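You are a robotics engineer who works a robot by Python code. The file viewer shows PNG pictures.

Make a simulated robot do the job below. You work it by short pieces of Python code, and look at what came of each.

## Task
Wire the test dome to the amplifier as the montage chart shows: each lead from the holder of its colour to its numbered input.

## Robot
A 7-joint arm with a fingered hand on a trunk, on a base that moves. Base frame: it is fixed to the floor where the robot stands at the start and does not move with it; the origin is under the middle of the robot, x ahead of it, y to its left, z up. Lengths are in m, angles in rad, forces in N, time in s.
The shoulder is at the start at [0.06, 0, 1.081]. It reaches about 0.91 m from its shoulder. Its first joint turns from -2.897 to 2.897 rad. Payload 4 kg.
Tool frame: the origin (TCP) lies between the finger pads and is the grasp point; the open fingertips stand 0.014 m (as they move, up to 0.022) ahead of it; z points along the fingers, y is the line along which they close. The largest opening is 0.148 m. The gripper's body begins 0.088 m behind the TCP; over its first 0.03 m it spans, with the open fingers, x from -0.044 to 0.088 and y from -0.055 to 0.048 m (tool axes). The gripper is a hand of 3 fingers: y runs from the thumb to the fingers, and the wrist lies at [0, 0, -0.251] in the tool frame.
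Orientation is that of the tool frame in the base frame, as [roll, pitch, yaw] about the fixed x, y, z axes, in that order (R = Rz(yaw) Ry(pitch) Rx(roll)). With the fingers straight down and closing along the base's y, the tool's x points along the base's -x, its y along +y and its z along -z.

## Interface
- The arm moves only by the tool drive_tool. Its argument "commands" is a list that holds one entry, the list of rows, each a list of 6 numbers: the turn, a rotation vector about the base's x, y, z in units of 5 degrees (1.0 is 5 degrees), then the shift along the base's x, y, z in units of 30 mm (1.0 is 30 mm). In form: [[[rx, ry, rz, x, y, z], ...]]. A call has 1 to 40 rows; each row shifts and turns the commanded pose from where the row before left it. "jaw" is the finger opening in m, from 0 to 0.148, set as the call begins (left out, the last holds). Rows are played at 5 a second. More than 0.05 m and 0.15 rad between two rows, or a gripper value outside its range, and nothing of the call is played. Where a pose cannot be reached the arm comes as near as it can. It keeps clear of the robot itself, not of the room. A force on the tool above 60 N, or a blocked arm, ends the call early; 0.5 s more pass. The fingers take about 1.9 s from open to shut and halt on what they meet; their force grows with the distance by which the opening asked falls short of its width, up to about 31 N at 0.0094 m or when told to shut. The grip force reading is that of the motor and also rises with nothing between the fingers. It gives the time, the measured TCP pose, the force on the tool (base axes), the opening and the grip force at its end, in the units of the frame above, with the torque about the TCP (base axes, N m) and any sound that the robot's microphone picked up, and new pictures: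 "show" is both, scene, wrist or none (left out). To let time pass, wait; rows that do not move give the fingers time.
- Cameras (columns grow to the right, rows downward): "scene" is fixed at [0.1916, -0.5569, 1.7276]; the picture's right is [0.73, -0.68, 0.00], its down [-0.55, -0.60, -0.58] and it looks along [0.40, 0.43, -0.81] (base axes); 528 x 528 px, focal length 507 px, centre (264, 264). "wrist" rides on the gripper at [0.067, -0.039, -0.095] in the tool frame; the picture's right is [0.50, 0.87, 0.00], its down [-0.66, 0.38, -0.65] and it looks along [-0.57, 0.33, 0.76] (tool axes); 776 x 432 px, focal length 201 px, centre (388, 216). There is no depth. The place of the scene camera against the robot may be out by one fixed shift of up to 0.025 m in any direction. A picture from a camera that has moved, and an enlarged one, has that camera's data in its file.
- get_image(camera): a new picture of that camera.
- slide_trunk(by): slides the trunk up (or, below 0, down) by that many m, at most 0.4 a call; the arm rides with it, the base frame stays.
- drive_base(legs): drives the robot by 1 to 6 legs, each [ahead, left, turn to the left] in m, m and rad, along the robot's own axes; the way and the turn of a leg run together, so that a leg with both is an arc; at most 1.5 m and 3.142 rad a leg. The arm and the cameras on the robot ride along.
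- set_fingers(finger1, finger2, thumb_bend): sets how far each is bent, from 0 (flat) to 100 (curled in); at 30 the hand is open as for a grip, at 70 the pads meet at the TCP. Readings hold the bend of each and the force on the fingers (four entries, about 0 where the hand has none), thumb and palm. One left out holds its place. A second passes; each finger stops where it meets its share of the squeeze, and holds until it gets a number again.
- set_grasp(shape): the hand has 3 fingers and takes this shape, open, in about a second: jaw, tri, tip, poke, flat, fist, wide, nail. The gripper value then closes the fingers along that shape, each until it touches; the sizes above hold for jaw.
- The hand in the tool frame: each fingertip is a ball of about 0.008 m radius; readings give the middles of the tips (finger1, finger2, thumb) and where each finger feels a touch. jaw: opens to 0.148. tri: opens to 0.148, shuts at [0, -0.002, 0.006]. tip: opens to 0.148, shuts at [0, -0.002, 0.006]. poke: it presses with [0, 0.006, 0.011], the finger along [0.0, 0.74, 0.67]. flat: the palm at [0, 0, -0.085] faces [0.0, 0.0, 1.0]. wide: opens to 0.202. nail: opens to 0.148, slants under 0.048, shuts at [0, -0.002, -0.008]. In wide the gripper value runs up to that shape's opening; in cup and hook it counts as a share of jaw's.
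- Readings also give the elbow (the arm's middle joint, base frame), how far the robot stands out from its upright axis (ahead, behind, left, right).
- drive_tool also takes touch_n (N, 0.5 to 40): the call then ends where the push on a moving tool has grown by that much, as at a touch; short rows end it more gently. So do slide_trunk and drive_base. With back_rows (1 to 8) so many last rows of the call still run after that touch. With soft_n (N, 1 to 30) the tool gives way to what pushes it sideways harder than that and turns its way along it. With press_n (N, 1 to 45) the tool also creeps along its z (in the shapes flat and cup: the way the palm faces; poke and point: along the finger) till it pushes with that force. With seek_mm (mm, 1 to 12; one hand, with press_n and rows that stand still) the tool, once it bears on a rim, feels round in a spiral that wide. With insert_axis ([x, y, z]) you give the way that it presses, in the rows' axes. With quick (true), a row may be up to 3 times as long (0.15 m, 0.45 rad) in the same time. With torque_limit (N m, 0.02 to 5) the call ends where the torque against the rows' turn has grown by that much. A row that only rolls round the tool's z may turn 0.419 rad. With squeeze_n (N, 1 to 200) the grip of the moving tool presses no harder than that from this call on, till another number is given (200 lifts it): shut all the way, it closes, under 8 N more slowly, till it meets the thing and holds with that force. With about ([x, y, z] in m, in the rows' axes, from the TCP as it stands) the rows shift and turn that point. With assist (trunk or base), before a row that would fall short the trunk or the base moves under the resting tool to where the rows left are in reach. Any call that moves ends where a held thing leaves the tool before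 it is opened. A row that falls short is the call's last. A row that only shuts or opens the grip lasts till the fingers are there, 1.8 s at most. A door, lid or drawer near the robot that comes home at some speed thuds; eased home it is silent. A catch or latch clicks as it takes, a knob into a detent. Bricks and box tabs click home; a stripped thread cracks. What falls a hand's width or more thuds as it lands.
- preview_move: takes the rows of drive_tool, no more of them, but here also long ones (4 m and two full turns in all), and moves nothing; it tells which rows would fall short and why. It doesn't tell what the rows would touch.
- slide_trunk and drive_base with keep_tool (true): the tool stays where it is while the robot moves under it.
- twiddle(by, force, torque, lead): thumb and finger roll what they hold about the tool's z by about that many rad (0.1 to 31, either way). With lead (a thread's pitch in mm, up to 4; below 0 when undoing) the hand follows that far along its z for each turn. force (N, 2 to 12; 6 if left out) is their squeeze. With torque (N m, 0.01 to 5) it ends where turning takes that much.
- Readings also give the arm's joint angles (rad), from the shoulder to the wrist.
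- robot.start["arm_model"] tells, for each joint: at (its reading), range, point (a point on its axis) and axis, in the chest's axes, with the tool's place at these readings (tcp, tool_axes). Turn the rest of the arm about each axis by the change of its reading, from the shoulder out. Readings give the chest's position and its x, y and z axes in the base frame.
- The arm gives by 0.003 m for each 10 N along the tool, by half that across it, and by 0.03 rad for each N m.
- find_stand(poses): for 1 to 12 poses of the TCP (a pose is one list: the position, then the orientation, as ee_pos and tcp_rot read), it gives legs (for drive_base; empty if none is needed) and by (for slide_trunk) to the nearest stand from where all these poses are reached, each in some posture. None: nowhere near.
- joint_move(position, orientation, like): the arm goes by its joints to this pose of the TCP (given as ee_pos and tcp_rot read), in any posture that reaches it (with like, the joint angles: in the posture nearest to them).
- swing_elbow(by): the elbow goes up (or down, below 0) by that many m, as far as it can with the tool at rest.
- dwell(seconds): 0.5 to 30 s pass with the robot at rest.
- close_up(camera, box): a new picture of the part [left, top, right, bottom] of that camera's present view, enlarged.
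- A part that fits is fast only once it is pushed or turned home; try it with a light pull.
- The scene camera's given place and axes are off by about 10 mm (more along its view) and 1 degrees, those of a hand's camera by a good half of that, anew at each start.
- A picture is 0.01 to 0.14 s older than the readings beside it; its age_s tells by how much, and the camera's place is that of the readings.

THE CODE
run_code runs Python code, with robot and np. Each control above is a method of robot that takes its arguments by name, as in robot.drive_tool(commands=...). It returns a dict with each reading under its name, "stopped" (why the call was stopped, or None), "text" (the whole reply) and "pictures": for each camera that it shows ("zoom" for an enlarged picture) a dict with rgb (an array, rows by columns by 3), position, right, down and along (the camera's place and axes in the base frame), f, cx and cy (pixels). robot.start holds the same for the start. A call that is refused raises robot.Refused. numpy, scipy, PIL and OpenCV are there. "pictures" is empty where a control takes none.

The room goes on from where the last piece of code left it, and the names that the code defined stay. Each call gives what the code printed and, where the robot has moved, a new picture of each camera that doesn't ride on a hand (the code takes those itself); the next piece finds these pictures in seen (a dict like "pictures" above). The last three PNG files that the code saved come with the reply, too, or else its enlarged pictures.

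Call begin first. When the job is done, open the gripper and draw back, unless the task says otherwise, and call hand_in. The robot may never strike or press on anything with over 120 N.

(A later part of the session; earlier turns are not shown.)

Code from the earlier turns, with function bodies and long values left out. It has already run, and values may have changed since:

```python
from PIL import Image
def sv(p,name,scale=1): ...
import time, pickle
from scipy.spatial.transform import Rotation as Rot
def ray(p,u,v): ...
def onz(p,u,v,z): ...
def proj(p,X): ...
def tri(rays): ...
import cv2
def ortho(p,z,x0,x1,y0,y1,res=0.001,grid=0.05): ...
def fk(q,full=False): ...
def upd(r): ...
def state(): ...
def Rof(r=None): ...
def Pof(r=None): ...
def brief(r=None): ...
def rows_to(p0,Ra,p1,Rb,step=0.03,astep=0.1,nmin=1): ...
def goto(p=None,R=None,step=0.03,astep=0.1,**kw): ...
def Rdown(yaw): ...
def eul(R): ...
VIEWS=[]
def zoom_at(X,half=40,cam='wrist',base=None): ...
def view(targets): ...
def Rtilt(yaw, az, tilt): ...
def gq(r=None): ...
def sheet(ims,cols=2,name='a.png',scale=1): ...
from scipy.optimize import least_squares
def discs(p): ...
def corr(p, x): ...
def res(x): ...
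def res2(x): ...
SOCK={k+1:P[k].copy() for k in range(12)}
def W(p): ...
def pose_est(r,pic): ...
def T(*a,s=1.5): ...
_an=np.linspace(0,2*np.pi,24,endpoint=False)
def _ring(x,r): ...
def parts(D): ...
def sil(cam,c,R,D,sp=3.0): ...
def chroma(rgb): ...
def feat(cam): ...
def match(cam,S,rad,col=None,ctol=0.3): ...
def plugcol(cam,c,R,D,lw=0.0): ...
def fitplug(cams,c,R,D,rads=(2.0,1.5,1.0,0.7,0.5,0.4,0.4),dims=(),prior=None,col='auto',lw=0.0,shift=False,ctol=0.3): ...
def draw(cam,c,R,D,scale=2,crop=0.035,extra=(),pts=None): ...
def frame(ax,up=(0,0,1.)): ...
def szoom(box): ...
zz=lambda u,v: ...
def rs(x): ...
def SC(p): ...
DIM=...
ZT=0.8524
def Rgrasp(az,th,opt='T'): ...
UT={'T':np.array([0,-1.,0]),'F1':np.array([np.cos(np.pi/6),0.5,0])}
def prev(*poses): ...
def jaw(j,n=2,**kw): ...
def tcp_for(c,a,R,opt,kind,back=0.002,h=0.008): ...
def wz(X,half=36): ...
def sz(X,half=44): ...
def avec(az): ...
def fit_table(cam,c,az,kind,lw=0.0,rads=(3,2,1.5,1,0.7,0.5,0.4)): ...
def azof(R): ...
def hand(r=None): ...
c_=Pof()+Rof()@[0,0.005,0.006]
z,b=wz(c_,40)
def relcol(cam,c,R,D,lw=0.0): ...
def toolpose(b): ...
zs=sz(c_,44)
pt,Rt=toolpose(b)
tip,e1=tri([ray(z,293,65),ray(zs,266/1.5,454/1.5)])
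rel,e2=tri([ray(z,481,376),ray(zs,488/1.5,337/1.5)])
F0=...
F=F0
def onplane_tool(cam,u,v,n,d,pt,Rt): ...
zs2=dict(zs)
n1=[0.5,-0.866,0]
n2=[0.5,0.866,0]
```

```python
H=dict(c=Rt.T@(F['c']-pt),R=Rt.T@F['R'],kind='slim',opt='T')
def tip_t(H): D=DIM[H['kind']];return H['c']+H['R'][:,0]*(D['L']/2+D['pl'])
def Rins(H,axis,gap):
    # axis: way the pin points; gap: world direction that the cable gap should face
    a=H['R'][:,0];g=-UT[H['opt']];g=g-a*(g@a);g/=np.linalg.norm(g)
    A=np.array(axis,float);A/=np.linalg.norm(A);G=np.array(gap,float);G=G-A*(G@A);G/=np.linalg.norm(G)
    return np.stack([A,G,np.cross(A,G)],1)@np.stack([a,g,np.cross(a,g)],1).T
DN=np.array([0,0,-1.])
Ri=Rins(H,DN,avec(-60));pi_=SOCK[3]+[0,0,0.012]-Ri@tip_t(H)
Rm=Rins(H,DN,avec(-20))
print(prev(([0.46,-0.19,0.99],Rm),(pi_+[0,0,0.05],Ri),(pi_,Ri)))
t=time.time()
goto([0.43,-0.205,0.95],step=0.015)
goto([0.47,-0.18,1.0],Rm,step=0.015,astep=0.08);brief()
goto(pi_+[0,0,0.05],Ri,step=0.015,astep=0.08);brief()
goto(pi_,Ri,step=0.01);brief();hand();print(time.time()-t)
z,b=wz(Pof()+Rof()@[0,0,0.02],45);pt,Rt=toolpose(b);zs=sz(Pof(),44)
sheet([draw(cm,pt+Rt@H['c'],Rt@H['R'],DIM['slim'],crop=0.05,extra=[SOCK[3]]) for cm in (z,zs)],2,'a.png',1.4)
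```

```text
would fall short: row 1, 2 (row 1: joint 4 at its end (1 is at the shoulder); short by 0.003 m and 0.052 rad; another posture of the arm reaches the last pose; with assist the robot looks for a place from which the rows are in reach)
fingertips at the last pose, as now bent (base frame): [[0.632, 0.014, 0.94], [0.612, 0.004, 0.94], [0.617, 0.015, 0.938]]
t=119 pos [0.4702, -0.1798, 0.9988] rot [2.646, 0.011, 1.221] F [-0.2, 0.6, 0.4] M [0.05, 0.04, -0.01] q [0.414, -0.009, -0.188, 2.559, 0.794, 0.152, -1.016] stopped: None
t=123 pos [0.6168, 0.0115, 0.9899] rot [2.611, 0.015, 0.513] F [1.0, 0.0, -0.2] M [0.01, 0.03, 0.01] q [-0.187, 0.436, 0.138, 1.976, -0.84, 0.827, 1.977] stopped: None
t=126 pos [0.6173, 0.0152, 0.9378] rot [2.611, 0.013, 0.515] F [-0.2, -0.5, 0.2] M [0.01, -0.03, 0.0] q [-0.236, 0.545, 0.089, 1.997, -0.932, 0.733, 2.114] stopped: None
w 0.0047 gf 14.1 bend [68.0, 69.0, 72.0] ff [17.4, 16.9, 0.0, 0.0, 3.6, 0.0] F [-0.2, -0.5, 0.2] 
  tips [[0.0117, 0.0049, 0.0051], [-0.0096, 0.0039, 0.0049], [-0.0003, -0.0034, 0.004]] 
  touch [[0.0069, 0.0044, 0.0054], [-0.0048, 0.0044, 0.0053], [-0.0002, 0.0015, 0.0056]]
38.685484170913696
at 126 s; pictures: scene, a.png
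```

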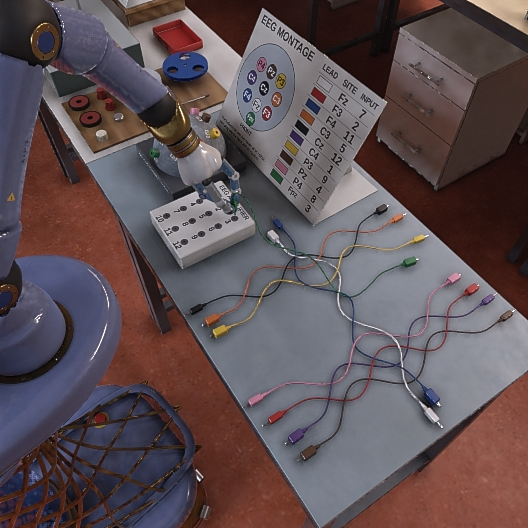

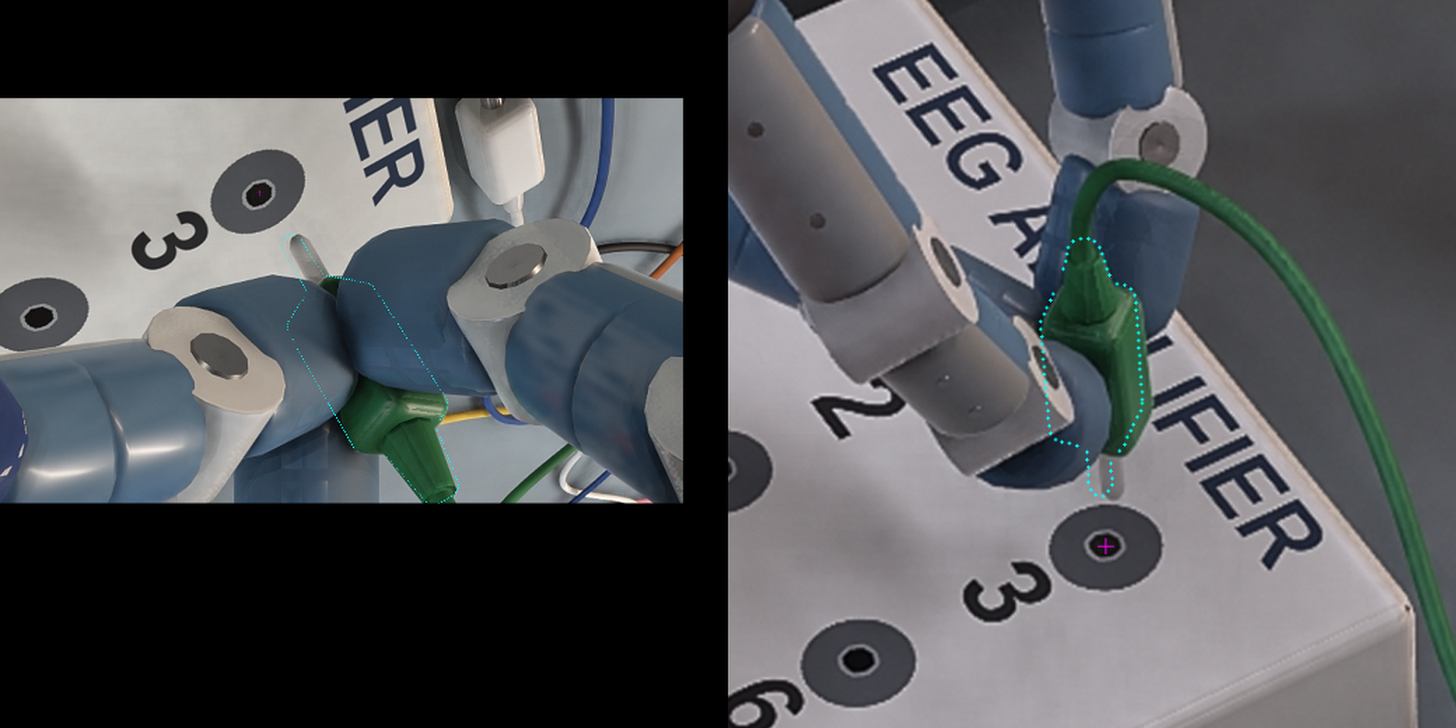

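```python
def ringfit(cam,X,n,r,rad=(2.5,1.2,0.6),sign=1):
    # shift the camera across its ray so that a known circle matches the picture; sign=1: darker inside
    cam=dict(cam);cam.pop('_f',None);g=cv2.GaussianBlur(np.asarray(cam['rgb']).astype(np.float32).mean(2),(0,0),0.8)
    B=frame(n,up=(0.3,1,0.1));an=np.linspace(0,2*np.pi,72,endpoint=False);C=np.outer(np.cos(an),B[:,1])+np.outer(np.sin(an),B[:,2])
    d=X-cam['position'];d/=np.linalg.norm(d);E=frame(d,up=cam['right'])[:,1:]
    ppm=cam['f']/((X-cam['position'])@cam['along'])*1e-3
    def score(s):
        Y=X+E@s;a=proj(cam,Y+C*(r-0.0004)).astype(np.float32)-0.5;b=proj(cam,Y+C*(r+0.0004)).astype(np.float32)-0.5
        ga=cv2.remap(g,a[None,:,0],a[None,:,1],cv2.INTER_LINEAR)[0];gb=cv2.remap(g,b[None,:,0],b[None,:,1],cv2.INTER_LINEAR)[0]
        return np.clip(sign*(gb-ga),-20,120).mean()
    best=np.zeros(2)
    for half,st in ((0.004,0.0004),(0.0005,0.0001),(0.0001,0.00003)):
        cand=[best+[i,j] for i in np.arange(-half,half+1e-9,st) for j in np.arange(-half,half+1e-9,st)]
        sc_=[score(s) for s in cand];best=cand[int(np.argmax(sc_))]
    cam['position']=cam['position']-E@best
    return cam,E@best,max(sc_)
for rr in (0.007,0.0075,0.008): print(rr,ringfit(z,SOCK[3],DN,rr)[1:],ringfit(zs,SOCK[3],DN,rr)[1:])
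z1=ringfit(z,SOCK[3],DN,0.008)[0];zs1=ringfit(zs,SOCK[3],DN,0.008)[0]
dp=z1['position']-z['position'];cc=pt+dp+Rt@H['c'];R_=Rt@H['R'];col=relcol(z1,cc,R_,DIM['slim'])
for cs in ([z1],[z1,zs1]):
    F=fitplug(cs,cc,R_,DIM['slim'],col=col,shift=0.0003 if len(cs)>1 else False,rads=(1.5,1,0.7,0.5,0.4,0.4),ctol=0.45,prior=(0.002,0.2))
    tip=F['c']+F['R'][:,0]*0.0265
    print(Rt.T@(F['c']-pt-dp),Rt.T@F['R'][:,0],'tip',tip-SOCK[3],'axis',F['R'][:,0],F['n'],F['rms'],F['sh'],F['sd'])
sheet([draw(cm,F['c']+F['sh'][i],F['R'],F['D'],pts=F['data'][i][2],extra=[SOCK[3]],crop=0.045) for i,cm in enumerate([z1,zs1])],2,'a.png')
```

```text
0.007 (array([-0.0014,  0.0001,  0.0001]), np.float32(38.125847)) (array([-0.0011,  0.0004, -0.0003]), np.float32(29.874825))
0.0075 (array([-0.0008,  0.0001,  0.    ]), np.float32(50.966084)) (array([-0.0004,  0.0001, -0.0002]), np.float32(40.719368))
0.008 (array([-0.0002,  0.0001, -0.    ]), np.float32(107.415985)) (array([-0.    , -0.0002, -0.0002]), np.float32(72.72509))
[0.0007 0.007  0.0091] [ 0.0344 -0.4819  0.8755] tip [ 0.0012 -0.0013  0.011 ] axis [ 0.0309 -0.0127 -0.9994] 105 0.06738690625051894 [[0. 0. 0.]] [0.1018 0.8493 0.4821 0.9233 0.1819 2.5612]
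[0.0009 0.0069 0.0089] [ 0.03   -0.4777  0.878 ] tip [ 0.0012 -0.0012  0.0112] axis [ 0.0294 -0.0192 -0.9994] 214 0.10981689601775384 [[ 0.  0.  0.]
 [ 0. -0.  0.]] [0.0484 0.2652 0.1654 0.3519 0.1349 1.6468]
at 126 s; pictures: a.png
```

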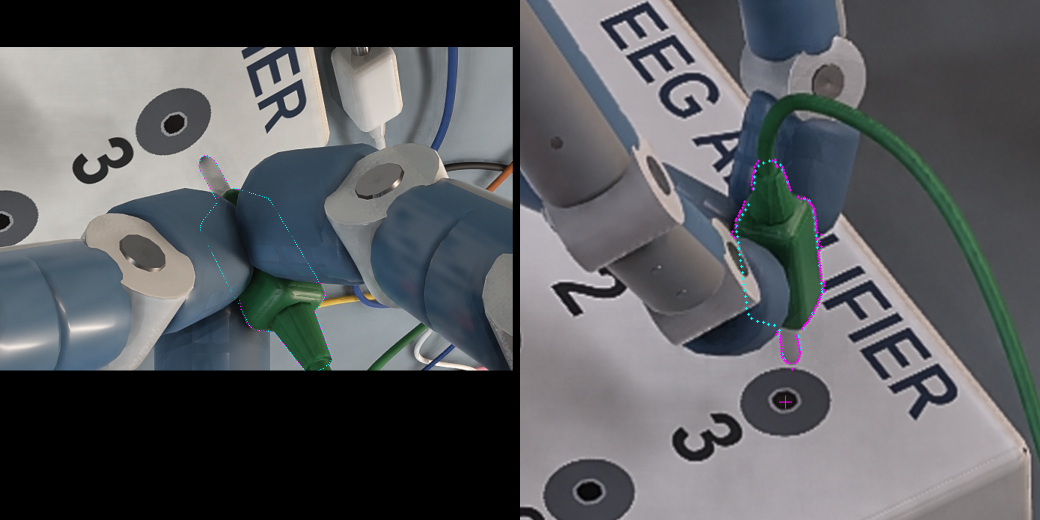

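```python
def rel(dp,rv=(0,0,0),step=0.004,astep=0.05,still=0,**kw):
    dp=np.array(dp,float);rv=np.array(rv,float);n=max(1,int(np.ceil(np.linalg.norm(dp)/step)),int(np.ceil(np.linalg.norm(rv)/astep)))
    rows=[[float(x) for x in np.r_[rv/n/np.radians(5),dp/n/0.03]]]*n+[[0.]*6]*still
    return upd(robot.drive_tool(commands=[rows],**kw))
def measure(H,X,A,rr=0.008,use_scene=True,lw=0.0,sign=1,ctol=0.45,show=True,rads=(1.5,1,0.7,0.5,0.4,0.4),ring=True):
    D=DIM[H['kind']];b=robot.get_image(camera='wrist')['pictures']['wrist'];pt,Rt=toolpose(b)
    cc=pt+Rt@H['c'];R_=Rt@H['R'];z=W(zoom_at(cc+R_[:,0]*0.008,52,base=W(b)))
    z1,sh,sc_=ringfit(z,X,A,rr,sign=sign) if ring else (z,np.zeros(3),0);cs=[z1];info=[(sh*1e3,sc_)]
    if use_scene:
        zs=sz(cc,44);zs1,sh2,sc2=ringfit(zs,X,A,rr,sign=sign) if ring else (zs,np.zeros(3),0);info.append((sh2*1e3,sc2))
        cs.append(zs1 if sc2>30 else zs)
    pt=pt-sh;cc=cc-sh;col=H.get('col');col=relcol(z1,cc,R_,D,lw) if col is None else col
    F=fitplug(cs,cc,R_,D,col=col,shift=(0.0003 if sc2>30 else 0.001) if use_scene else False,rads=rads,ctol=ctol,prior=(0.002,0.15))
    tip=F['c']+F['R'][:,0]*(D['L']/2+D['pl']);e=tip-X;h=-(e@A);lat=e+h*A
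    M=dict(F=F,tip=tip,h=h,lat=lat,ax=F['R'][:,0],pt=pt,Rt=Rt,c=Rt.T@(F['c']-pt),R=Rt.T@F['R'],cs=cs)
    print('ring',info,'\n h %.1f'%(h*1e3),'lat',lat*1e3,'tilt %.1f'%np.degrees(np.arccos(min(1,M['ax']@A))),'inhand',M['c']*1e3,M['R'][:,0],'n',[len(d[1]) for d in F['data']],'rms %.2f'%F['rms'])
    if show: sheet([draw(cm,F['c']+F['sh'][i],F['R'],D,pts=F['data'][i][2],extra=[X],crop=0.045) for i,cm in enumerate(cs)],2,'a.png')
    return M
def align(M,A,h,rot=True):
    rv=np.cross(M['ax'],A) if rot else np.zeros(3)
    return rel(-M['lat']+A*(M['h']-h),rv,about=[float(x) for x in M['tip']-M['pt']],still=1)
M=measure(H,SOCK[3],DN,show=False);H.update(c=M['c'],R=M['R'])
align(M,DN,0.003);brief()
M=measure(H,SOCK[3],DN);hand()
```

```text
ring [(array([-0.1747,  0.0557, -0.0356]), np.float32(99.583374)), (array([-0.0385, -0.2168, -0.1686]), np.float32(72.61176))] 
 h 11.2 lat [ 1.1837 -1.1481  0.    ] tilt 2.0 inhand [0.8646 6.9251 8.8515] [ 0.03   -0.4776  0.8781] n [108, 112] rms 0.11
t=127 pos [0.6152, 0.0168, 0.9295] rot [2.642, 0.025, 0.517] F [-0.1, -0.2, 0.4] M [0.04, 0.03, 0.02] q [-0.215, 0.562, 0.099, 1.986, -0.906, 0.723, 2.082] stopped: None
ring [(array([ 1.2087, -0.1119, -0.0506]), np.float32(81.81784)), (array([-0.0385, -0.2168, -0.1686]), np.float32(58.932217))] 
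 h 2.8 lat [-0.0725  0.6572  0.    ] tilt 0.5 inhand [0.6677 7.1447 9.1583] [ 0.0329 -0.4817  0.8757] n [108, 110] rms 0.10
w 0.0047 gf 14.8 bend [68.0, 69.0, 72.0] ff [17.5, 17.0, 0.0, 0.0, 3.4, 0.1] F [-0.1, -0.2, 0.4] 
  tips [[0.0117, 0.0049, 0.0051], [-0.0096, 0.0039, 0.0049], [-0.0003, -0.0034, 0.004]] 
  touch [[0.0078, 0.0055, 0.0052], [-0.0047, 0.0046, 0.0049], [-0.0001, 0.0019, 0.0059]]
at 127 s; pictures: scene, a.png
```

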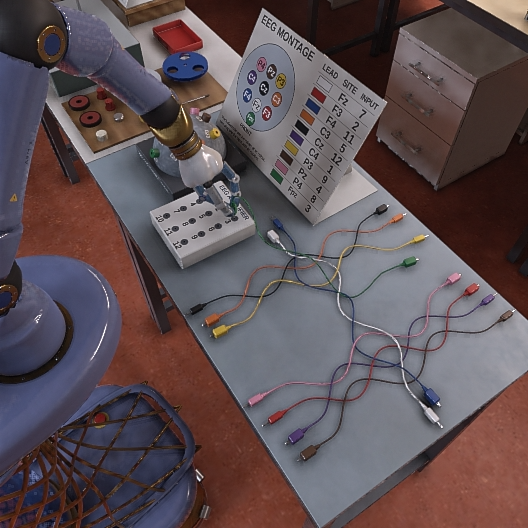

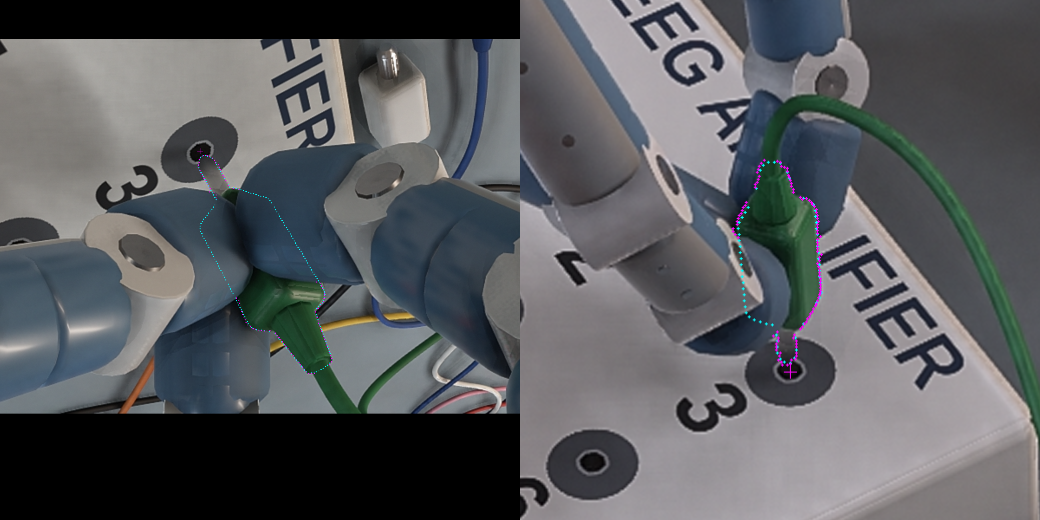

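```python
H.update(c=M['c'],R=M['R'])
align(M,DN,0.002,rot=False)
d=-0.002
for i in range(9):
    r=rel(DN*0.002,step=0.001,still=2);d+=0.002
    f=np.array(r['wrist_force']);print('%.0f'%(d*1e3),r['ee_pos'],f,r['finger forces'],r['stopped'],[l for l in r['text'].split('\n') if 'sound' in l or 'click' in l or 'heard' in l])
    if np.linalg.norm(f)>7: break
print(r['text'])
M=measure(H,SOCK[3],DN,ring=True)
```

```text
0 [0.6177, 0.0142, 0.9277] [-0.5  0.7 -0.4] [17.5, 17.0, 0.1, 0.1, 3.5, 0.0] None []
2 [0.6169, 0.0146, 0.9265] [ 0.8 -0.3  1.8] [18.0, 17.2, 0.1, 0.0, 3.2, 0.1] None []
4 [0.616, 0.0132, 0.9249] [0.9 1.1 1.2] [18.3, 17.0, 0.0, 0.0, 3.6, 0.1] None []
6 [0.6171, 0.0135, 0.922] [0.1 1.7 1.6] [18.5, 17.1, 0.1, 0.0, 4.8, 0.0] None []
8 [0.6155, 0.0154, 0.9199] [0.5 0.1 1.6] [18.2, 17.4, 0.0, 0.1, 3.0, 0.1] None []
10 [0.6167, 0.0156, 0.9191] [-0.2  0.2  3.6] [18.2, 17.8, 0.1, 0.0, 3.3, 0.1] None []
12 [0.6165, 0.0159, 0.9189] [-0.4  1.3  5.7] [18.5, 18.3, 0.1, 0.0, 2.5, 0.0] None []
14 [0.6152, 0.0154, 0.9154] [-1.6  2.3  5.5] [18.9, 18.0, 0.1, 0.0, 3.4, 0.1] None []
16 [0.6172, 0.015, 0.914] [0.1 2.  5.6] [18.9, 17.9, 0.1, 0.0, 3.5, 0.0] None ['heard: snap']
time_s: 138.3
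ee_pos: [0.6172, 0.015, 0.914]
tcp_rot: [2.646, 0.023, 0.516]
wrist_force: [0.1, 2.0, 5.6]
mean force: [-0.4, 1.85, 4.89]
moment: [-0.02, -0.05, 0.03]
grip_width: 0.0058
grasp_force: 14.7
shape: jaw
bend: [68.0, 69.0, 73.0]
finger forces: [18.9, 17.9, 0.1, 0.0, 3.5, 0.0]
fingertips: [[0.0122, 0.005, 0.0053], [-0.0096, 0.0039, 0.0049], [-0.0005, -0.003, 0.0033]]
touch: [[0.0075, 0.0057, 0.0051], [-0.0053, 0.0045, 0.0055], [0.0, 0.0024, 0.0053]]
joint angles: [-0.223, 0.599, 0.082, 1.988, -0.929, 0.688, 2.11]
elbow: [0.3741, 0.0539, 1.3861]
joints allow a turn about the tool's z of: [2.618, -5.236]
trunk travel left (down, up): [-0.566, 0.024]
robot x, y, heading: [0.1002, 0.0011, 0.002]
stands out: [0.566, 0.319, 0.31, 0.261]
chest position: [0.0984, 0.0005, 1.1314]
chest axes: [[1.0, 0.0, 0.0003], [0.0, 1.0, -0.0003], [-0.0003, 0.0003, 1.0]]
heard: snap
ring [(array([ 0.4591,  0.3664, -0.5287]), np.float32(13.260949)), (array([-0.0186, -0.254 , -0.1834]), np.float32(21.953403))] 
 h -12.6 lat [-0.1957 -1.1434  0.    ] tilt 0.9 inhand [0.652  7.3827 8.3224] [ 0.0225 -0.4626  0.8863] n [92, 110] rms 0.12
at 138 s; pictures: scene, a.png
```

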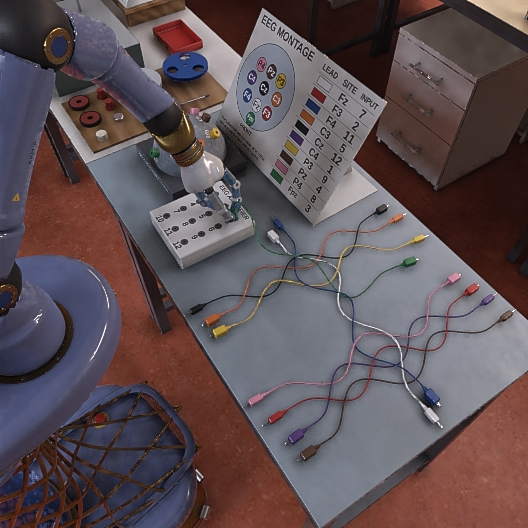

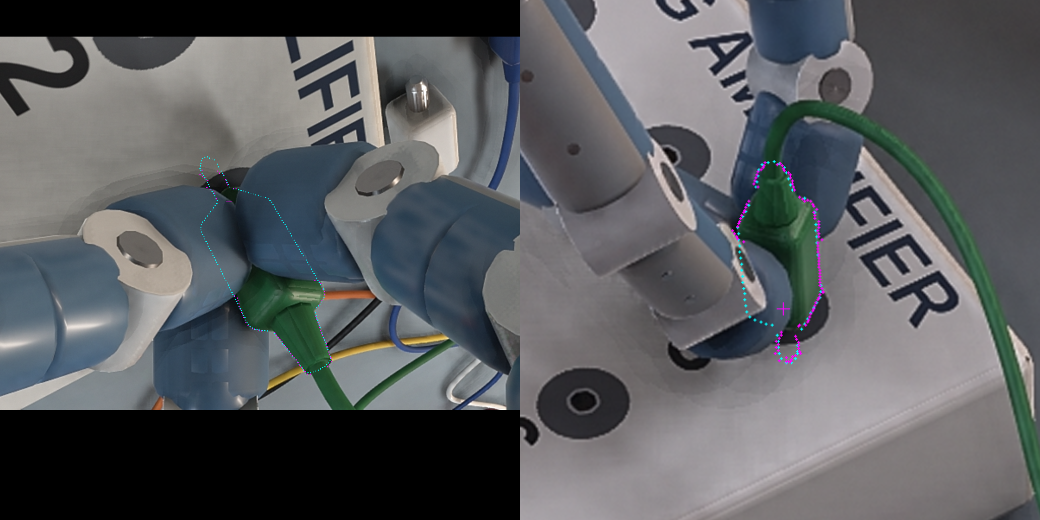

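```python
def heard(r): return [l for l in r['text'].split('\n') if 'heard' in l]
def st(r): print(r['ee_pos'],'Fm',r.get('mean force'),r['finger forces'],r['stopped'],heard(r))
st(rel(DN*0.0015,step=0.001,still=3))
for i in range(5):
    r=rel(-DN*0.001,still=4);st(r)
    if r['mean force'][2]<-1.2:break
```

```text
[0.6173, 0.0154, 0.9128] Fm [0.03, 1.55, 7.07] [19.0, 18.1, 0.0, 0.0, 3.4, 0.1] None []
[0.6174, 0.0153, 0.913] Fm [-0.4, 2.07, 4.57] [19.0, 17.8, 0.0, 0.1, 3.5, 0.0] None []
[0.6174, 0.0152, 0.913] Fm [0.01, 1.64, 4.77] [19.0, 17.8, 0.0, 0.0, 3.5, 0.0] None []
[0.6161, 0.0149, 0.9129] Fm [0.17, 2.39, 1.99] [18.6, 17.2, 0.1, 0.1, 3.5, 0.0] None []
[0.6158, 0.0149, 0.913] Fm [1.69, 2.09, 1.35] [18.9, 16.6, 0.0, 0.1, 3.1, 0.0] None []
[0.6156, 0.0148, 0.9132] Fm [1.75, 2.05, -1.28] [18.6, 16.2, 0.1, 0.1, 3.0, 0.1] None []
at 146 s; pictures: scene
```

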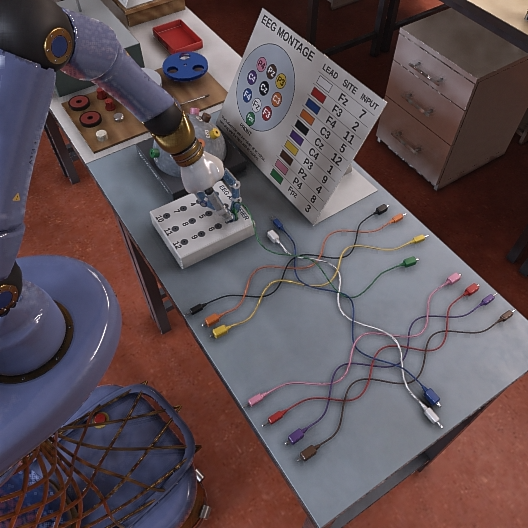

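```python
rel(DN*0.001);r=jaw(0.026,6);hand()
r=rel(-Rof()[:,2]*0.03,step=0.005);st(r)
r=rel(-Rof()[:,2]*0.03+[0,0,0.02],step=0.01);st(r)
X=SOCK[3]+[0,0,0.0125];z,b=wz(X,50);zs=sz(X,44)
F=fitplug([z,zs],X,frame(DN,up=avec(120)),DIM['slim'],shift=0.001);print(F['c']-SOCK[3],F['R'][:,0],F['sh'])
sheet([draw(cm,F['c']+F['sh'][i],F['R'],F['D'],crop=0.05) for i,cm in enumerate([z,zs])],2,'a.png')
```

```text
w 0.0264 gf 0.0 bend [63.0, 63.0, 63.0] ff [0.0, 0.0, 0.0, 0.1, 8.7, 0.1] F [1.8, -3.8, 9.1] 
  tips [[0.0194, 0.0092, 0.0061], [-0.0179, 0.0101, 0.0054], [-0.0004, -0.0191, 0.0052]] 
  touch [None, None, [0.0041, -0.0201, 0.0143]]
[0.6106, 0.0267, 0.9411] Fm None [0.0, 0.0, 0.0, 0.0, 0.1, 0.1] None []
[0.6033, 0.0401, 0.9872] Fm None [0.0, 0.0, 0.1, 0.0, 0.1, 0.0] None []
[-0.0001  0.0007  0.0148] [ 0.0102  0.029  -0.9995] [[ 0.      0.      0.    ]
 [-0.0005 -0.0015 -0.001 ]]
at 152 s; pictures: scene, a.png
```

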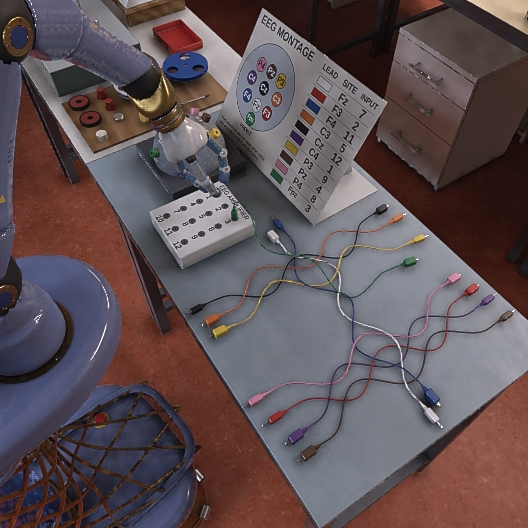

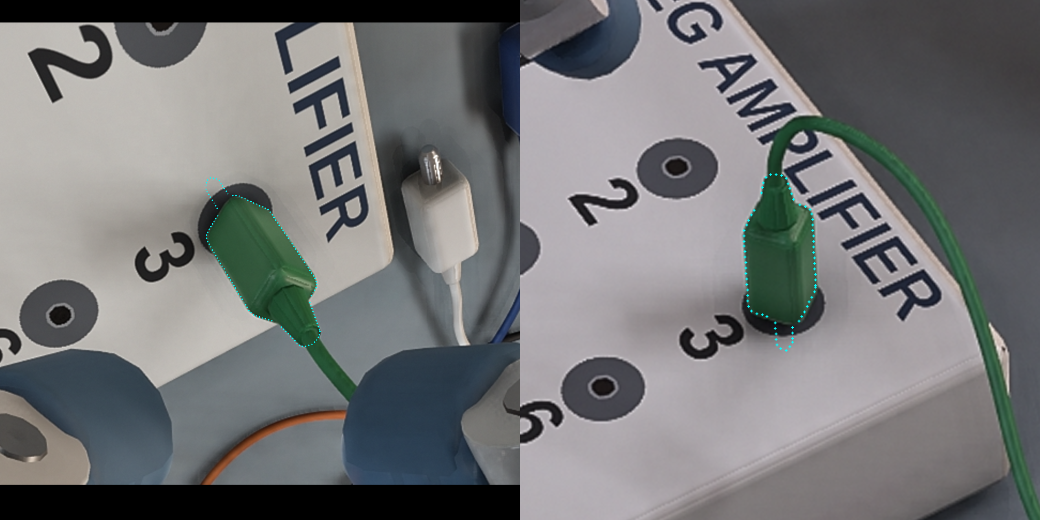

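```python
goto([0.58,0.06,1.07],Rdown(150));jaw(0.148,6)
DOME=np.array([0.645,0.245,0.93]);DV=[]
def dview(X=DOME,h=75):
    b=robot.get_image(camera='wrist')['pictures']['wrist'];z=W(zoom_at(X,h,base=W(b)));z['base']=W(b);DV.append(z);return z
for p,R in [([0.64,0.245,1.07],Rdown(150)),([0.64,0.25,1.06],Rdown(90)),([0.65,0.25,1.06],Rdown(20)),([0.65,0.245,1.06],Rdown(-30)),([0.65,0.24,1.06],Rdown(-80))]:
    print(prev((p,R)).split('\n')[0]);goto(p,R);brief();dview(h=80)
sheet(DV,2,'a.png')
```

```text
every row is in reach
t=162 pos [0.639, 0.2442, 1.0686] rot [-3.135, 0.001, 2.619] F [0.6, 0.0, 0.3] M [-0.03, -0.03, -0.01] q [-0.08, 0.689, 0.663, 1.285, -0.422, 1.311, -0.309] stopped: None
every row is in reach
t=165 pos [0.6402, 0.251, 1.062] rot [3.138, 0.001, 1.575] F [-1.4, 0.2, 0.1] M [-0.01, 0.01, -0.01] q [-0.202, 0.653, 0.456, 1.295, -0.288, 1.253, 0.66] stopped: None
every row is in reach
t=168 pos [0.6507, 0.2501, 1.0597] rot [3.142, 0.006, 0.349] F [0.0, -0.4, -0.3] M [-0.03, -0.04, 0.04] q [-0.367, 0.66, 0.175, 1.234, -0.112, 1.262, 1.759] stopped: None
every row is in reach
t=170 pos [0.6501, 0.2441, 1.0592] rot [3.136, -0.004, -0.526] F [-0.3, -0.3, -0.1] M [0.02, 0.03, 0.01] q [-0.463, 0.642, 0.003, 1.257, -0.009, 1.244, 2.566] stopped: None
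every row is in reach
t=172 pos [0.6497, 0.2419, 1.0603] rot [-3.136, 0.0, -1.396] F [0.5, -0.6, 0.2] M [-0.03, 0.01, 0.01] q [-0.988, 0.822, -0.972, 1.272, 0.665, 1.37, 3.019] stopped: None
at 172 s; pictures: scene, a.png
```

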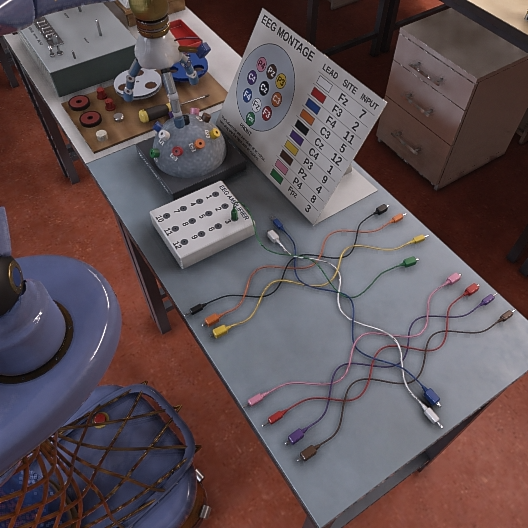

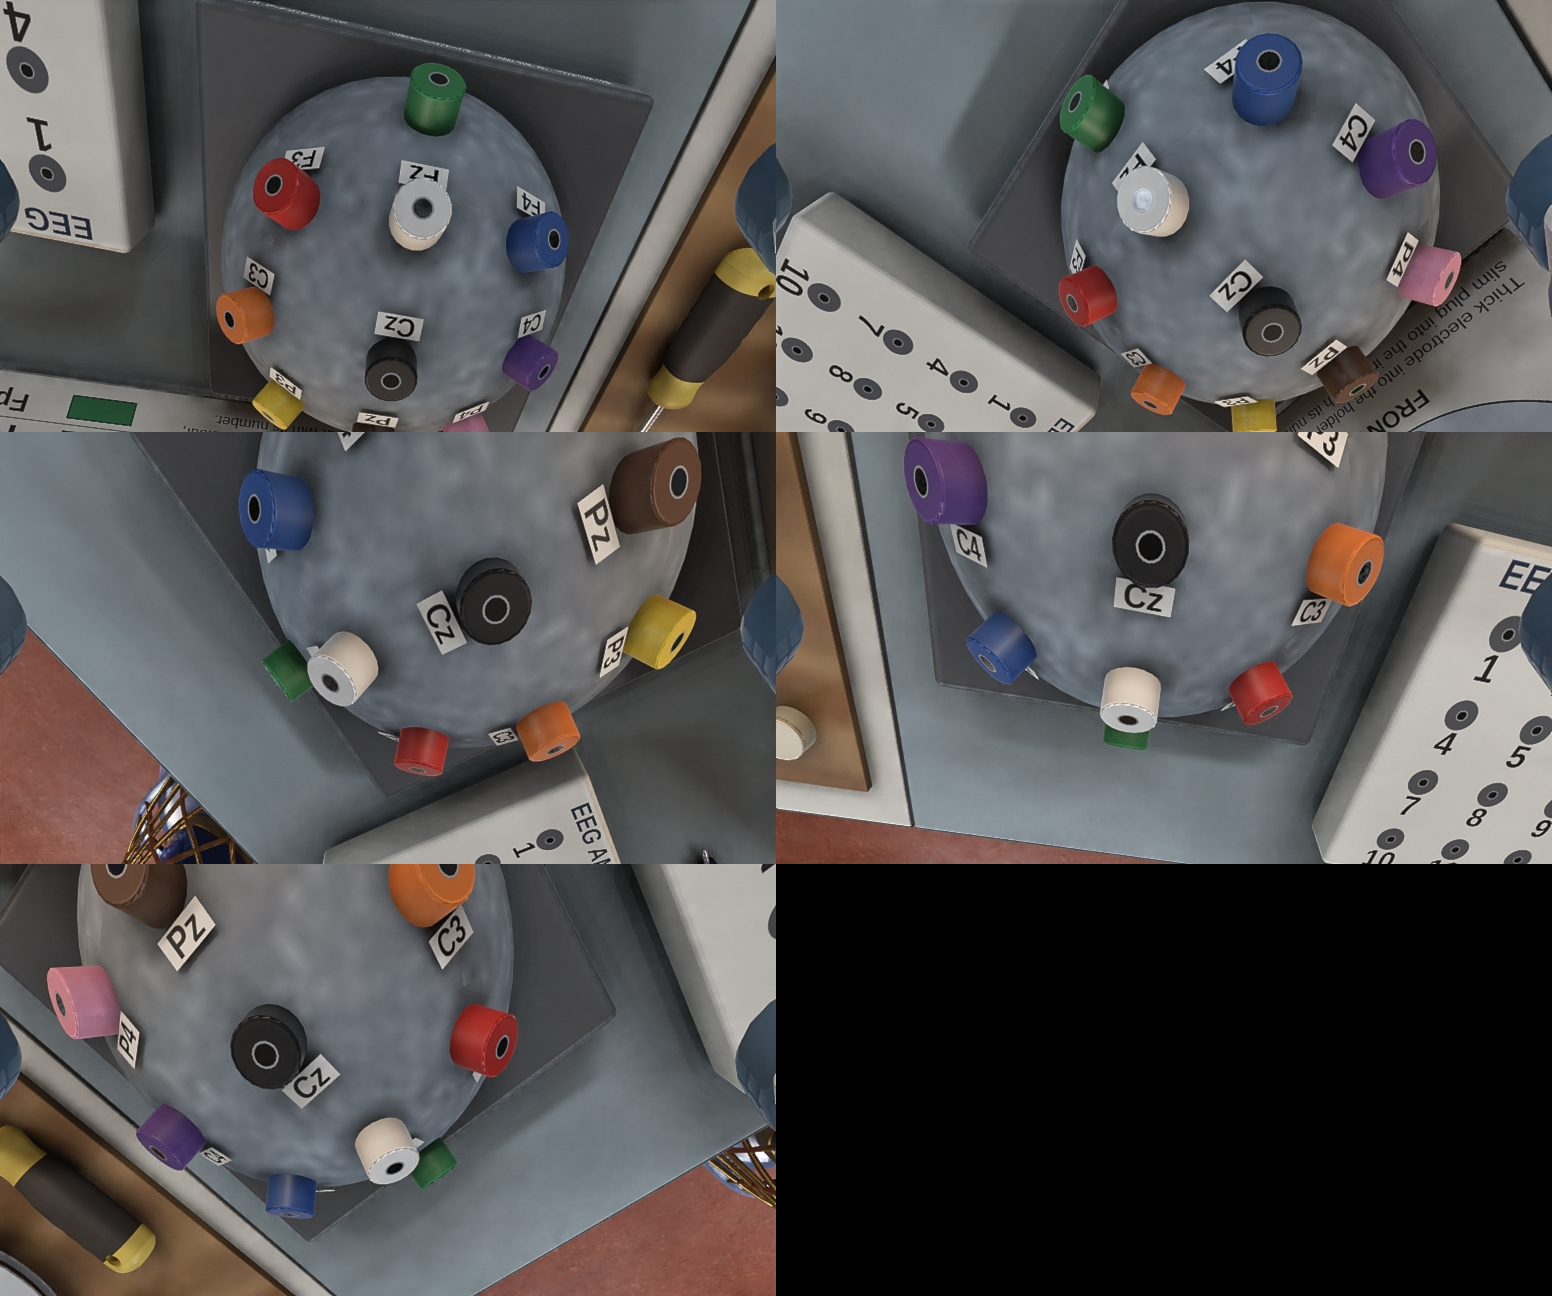

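```python
ann=[(DV[0],(0,0),dict(green=(439,79),red=(274,185),white=(423,208),blue=(554,239),orange=(230,319),black=(391,381),purple=(542,372),yellow=(267,413))),
(DV[1],(776,0),dict(green=(1075,105),blue=(1269,61),purple=(1417,153),white=(1143,201),pink=(1451,280),red=(1073,301),black=(1272,332),brown=(1356,386),orange=(1150,399))),
(DV[2],(0,432),dict(blue=(254,509),brown=(679,482),black=(496,609),yellow=(677,641),white=(330,683),orange=(556,749),red=(419,769))),
(DV[3],(776,432),dict(purple=(921,481),black=(1151,546),orange=(1364,572),blue=(989,661),white=(1127,720),red=(1270,711))),
(DV[4],(0,864),dict(pink=(61,1005),black=(265,1055),red=(503,1046),purple=(158,1151),white=(395,1167),blue=(290,1214))),
(W(VIEWS[0]['dome']),(0,0),dict(green=(550,114),red=(401,160),white=(513,241),orange=(266,229),yellow=(195,294),black=(395,353))),
(W(VIEWS[1]['dome']),(776,0),dict(green=(1331,125),red=(1173,179),white=(1293,265),orange=(1029,248),yellow=(966,298),black=(1167,376)))]
COLS=['green','red','white','blue','orange','black','purple','yellow','brown','pink']
X0=np.array([tri([ray(c,a[k][0]-o[0],a[k][1]-o[1]) for c,o,a in ann if k in a])[0] for k in COLS])
def rd(x):
    P=x[:30].reshape(10,3);e=[]
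    for i,(c,o,a) in enumerate(ann):
        for k,uv in a.items(): e.append((proj(c,P[COLS.index(k)]-x[30+3*i:33+3*i])-(np.array(uv)-o))/0.6)
    return np.r_[np.concatenate(e),x[30:]/0.0007]
s=least_squares(rd,np.r_[X0.ravel(),np.zeros(21)],x_scale=1e-3);HP=s.x[:30].reshape(10,3);DSH=s.x[30:].reshape(-1,3);print(s.fun.std(),DSH*1e3)
s=least_squares(lambda x:np.linalg.norm(HP-x[:3],axis=1)-x[3],[0.66,0.24,0.88,0.09]);DC=s.x[:3];print(s.x,s.fun*1e3)
HOLD={}
for k,p in zip(COLS,HP):
    n=(p-DC)/np.linalg.norm(p-DC);HOLD[k]=(p,n);print(k,p,'tilt %.1f az %.1f'%(np.degrees(np.arccos(n[2])),np.degrees(np.arctan2(n[1],n[0]))))
# overlay holders as cylinders
def drawhold(cam,sh=0):
    im=np.asarray(cam['rgb']).astype(np.uint8).copy()
    for k,(p,n) in HOLD.items():
        B=frame(n,up=(0.3,1,0.1));C=np.outer(np.cos(_an),B[:,1])+np.outer(np.sin(_an),B[:,2])
        for dd in (0,0.014):
            for u,v in proj(cam,p-sh-n*dd+C*0.009): cv2.circle(im,(int(u),int(v)),1,(0,255,255),-1)
    return im
sheet([drawhold(DV[i],DSH[i]) for i in (0,1,2,4)],2,'a.png')
S=SC(robot.get_image(camera='scene')['pictures']['scene'])
w0=W(VIEWS[0]['base'])
print('chart br',tri([ray(S,314,224),ray(w0,463/1.5,307/1.5)]),'bl',onz(S,217,123,ZT),'onz br',onz(S,314,224,ZT))
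sheet([DV[0]['base'],DV[1]['base']],1,'b.png',1.3)
```

```text
1.2347712403836988 [[-0.1948  0.2126  0.2509]
 [ 0.3599  0.9796  0.5125]
 [-0.2542 -0.2247 -0.4222]
 [-0.9246 -0.2157 -0.2484]
 [ 0.4921 -0.7301  0.51  ]
 [ 0.1542 -0.4688 -0.3679]
 [ 0.3675  0.447  -0.2348]]
[0.6892 0.2476 0.8834 0.102 ] [-0.0444  0.1986  0.0664 -0.4379  0.1098  0.2102  0.0462 -0.0346 -0.8247  0.7103]
green [0.5975 0.2627 0.9255] tilt 65.6 az 170.6
red [0.6272 0.2035 0.9517] tilt 48.1 az -144.6
white [0.6303 0.2574 0.9662] tilt 35.8 az 170.5
blue [0.6458 0.3092 0.9515] tilt 47.9 az 125.1
orange [0.6776 0.18   0.9591] tilt 42.2 az -99.8
black [0.6893 0.2471 0.9856] tilt 0.3 az -71.9
purple [0.7014 0.314  0.9599] tilt 41.5 az 79.5
yellow [0.7307 0.1875 0.9546] tilt 45.7 az -55.4
brown [0.7457 0.2368 0.9666] tilt 34.7 az -10.8
pink [0.7489 0.289  0.956 ] tilt 45.1 az 34.7
chart br (array([ 0.7625, -0.0984,  0.855 ]), [np.float64(0.00022179027506177932), np.float64(0.00022179027506159904)]) bl [0.829  0.3155 0.8524] onz br [ 0.7645 -0.0969  0.8524]
at 172 s; pictures: a.png, b.png
```

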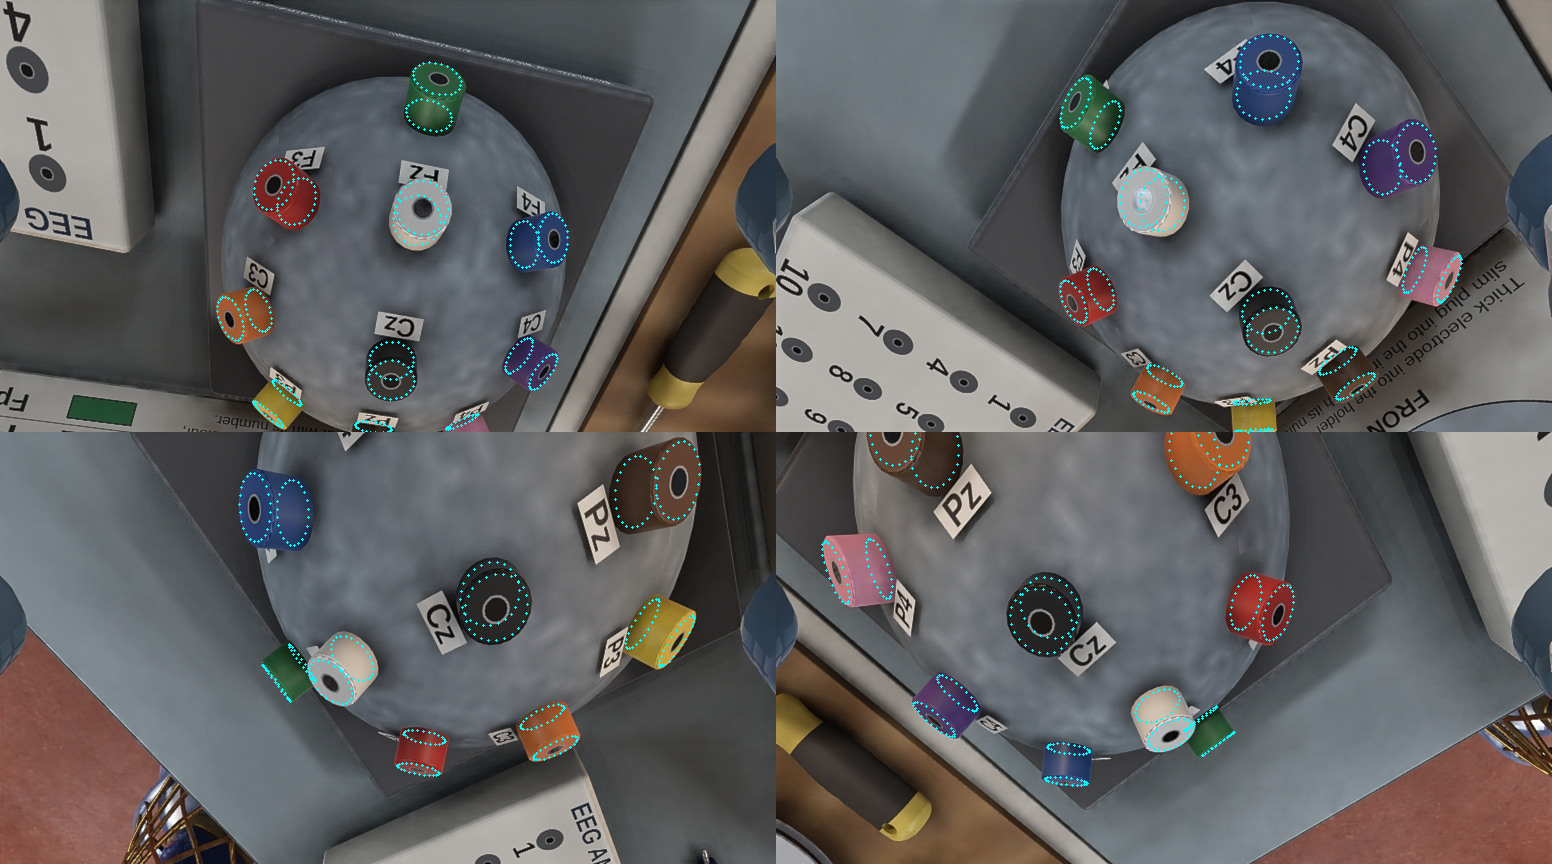

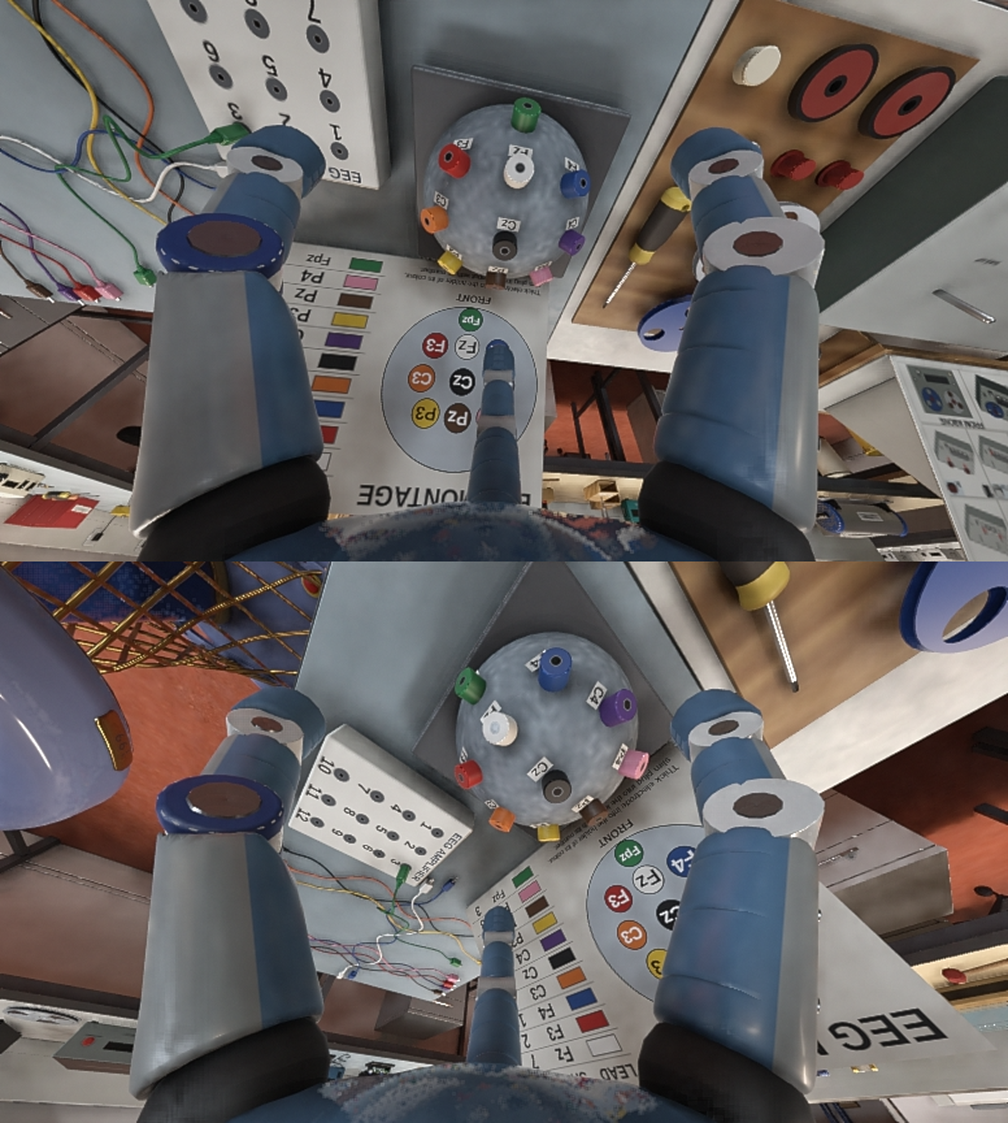

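```python
goto([0.60,0.15,1.10],Rdown(20));goto([0.52,-0.05,1.10],Rdown(100));goto([0.50,-0.35,1.05],Rdown(90));brief()
p1=W(robot.get_image(camera='wrist')['pictures']['wrist']);sv(p1,'a.png',1.5)
goto([0.40,-0.45,1.10],Rtilt(40,-90,25));brief()
p2=W(robot.get_image(camera='wrist')['pictures']['wrist']);sv(p2,'b.png',1.5)
Image.fromarray(ortho(p2,0.0,-0.8,1.2,-2.0,0.2,res=0.003,grid=0.25)).save('c.png')
```

```text
t=182 pos [0.5009, -0.3507, 1.0498] rot [-3.136, -0.003, 1.575] F [0.7, -0.8, 0.7] M [0.04, 0.01, -0.03] q [0.262, 0.59, -0.775, 1.562, 0.433, 1.176, -1.127] stopped: None
t=184 pos [0.3995, -0.4514, 1.1001] rot [2.798, 0.278, 0.642] F [-0.3, -0.5, -0.3] M [0.01, -0.01, 0.01] q [0.04, 0.504, -1.203, 1.812, 0.398, 0.756, -0.457] stopped: None
at 184 s; pictures: scene, a.png, b.png, c.png
```

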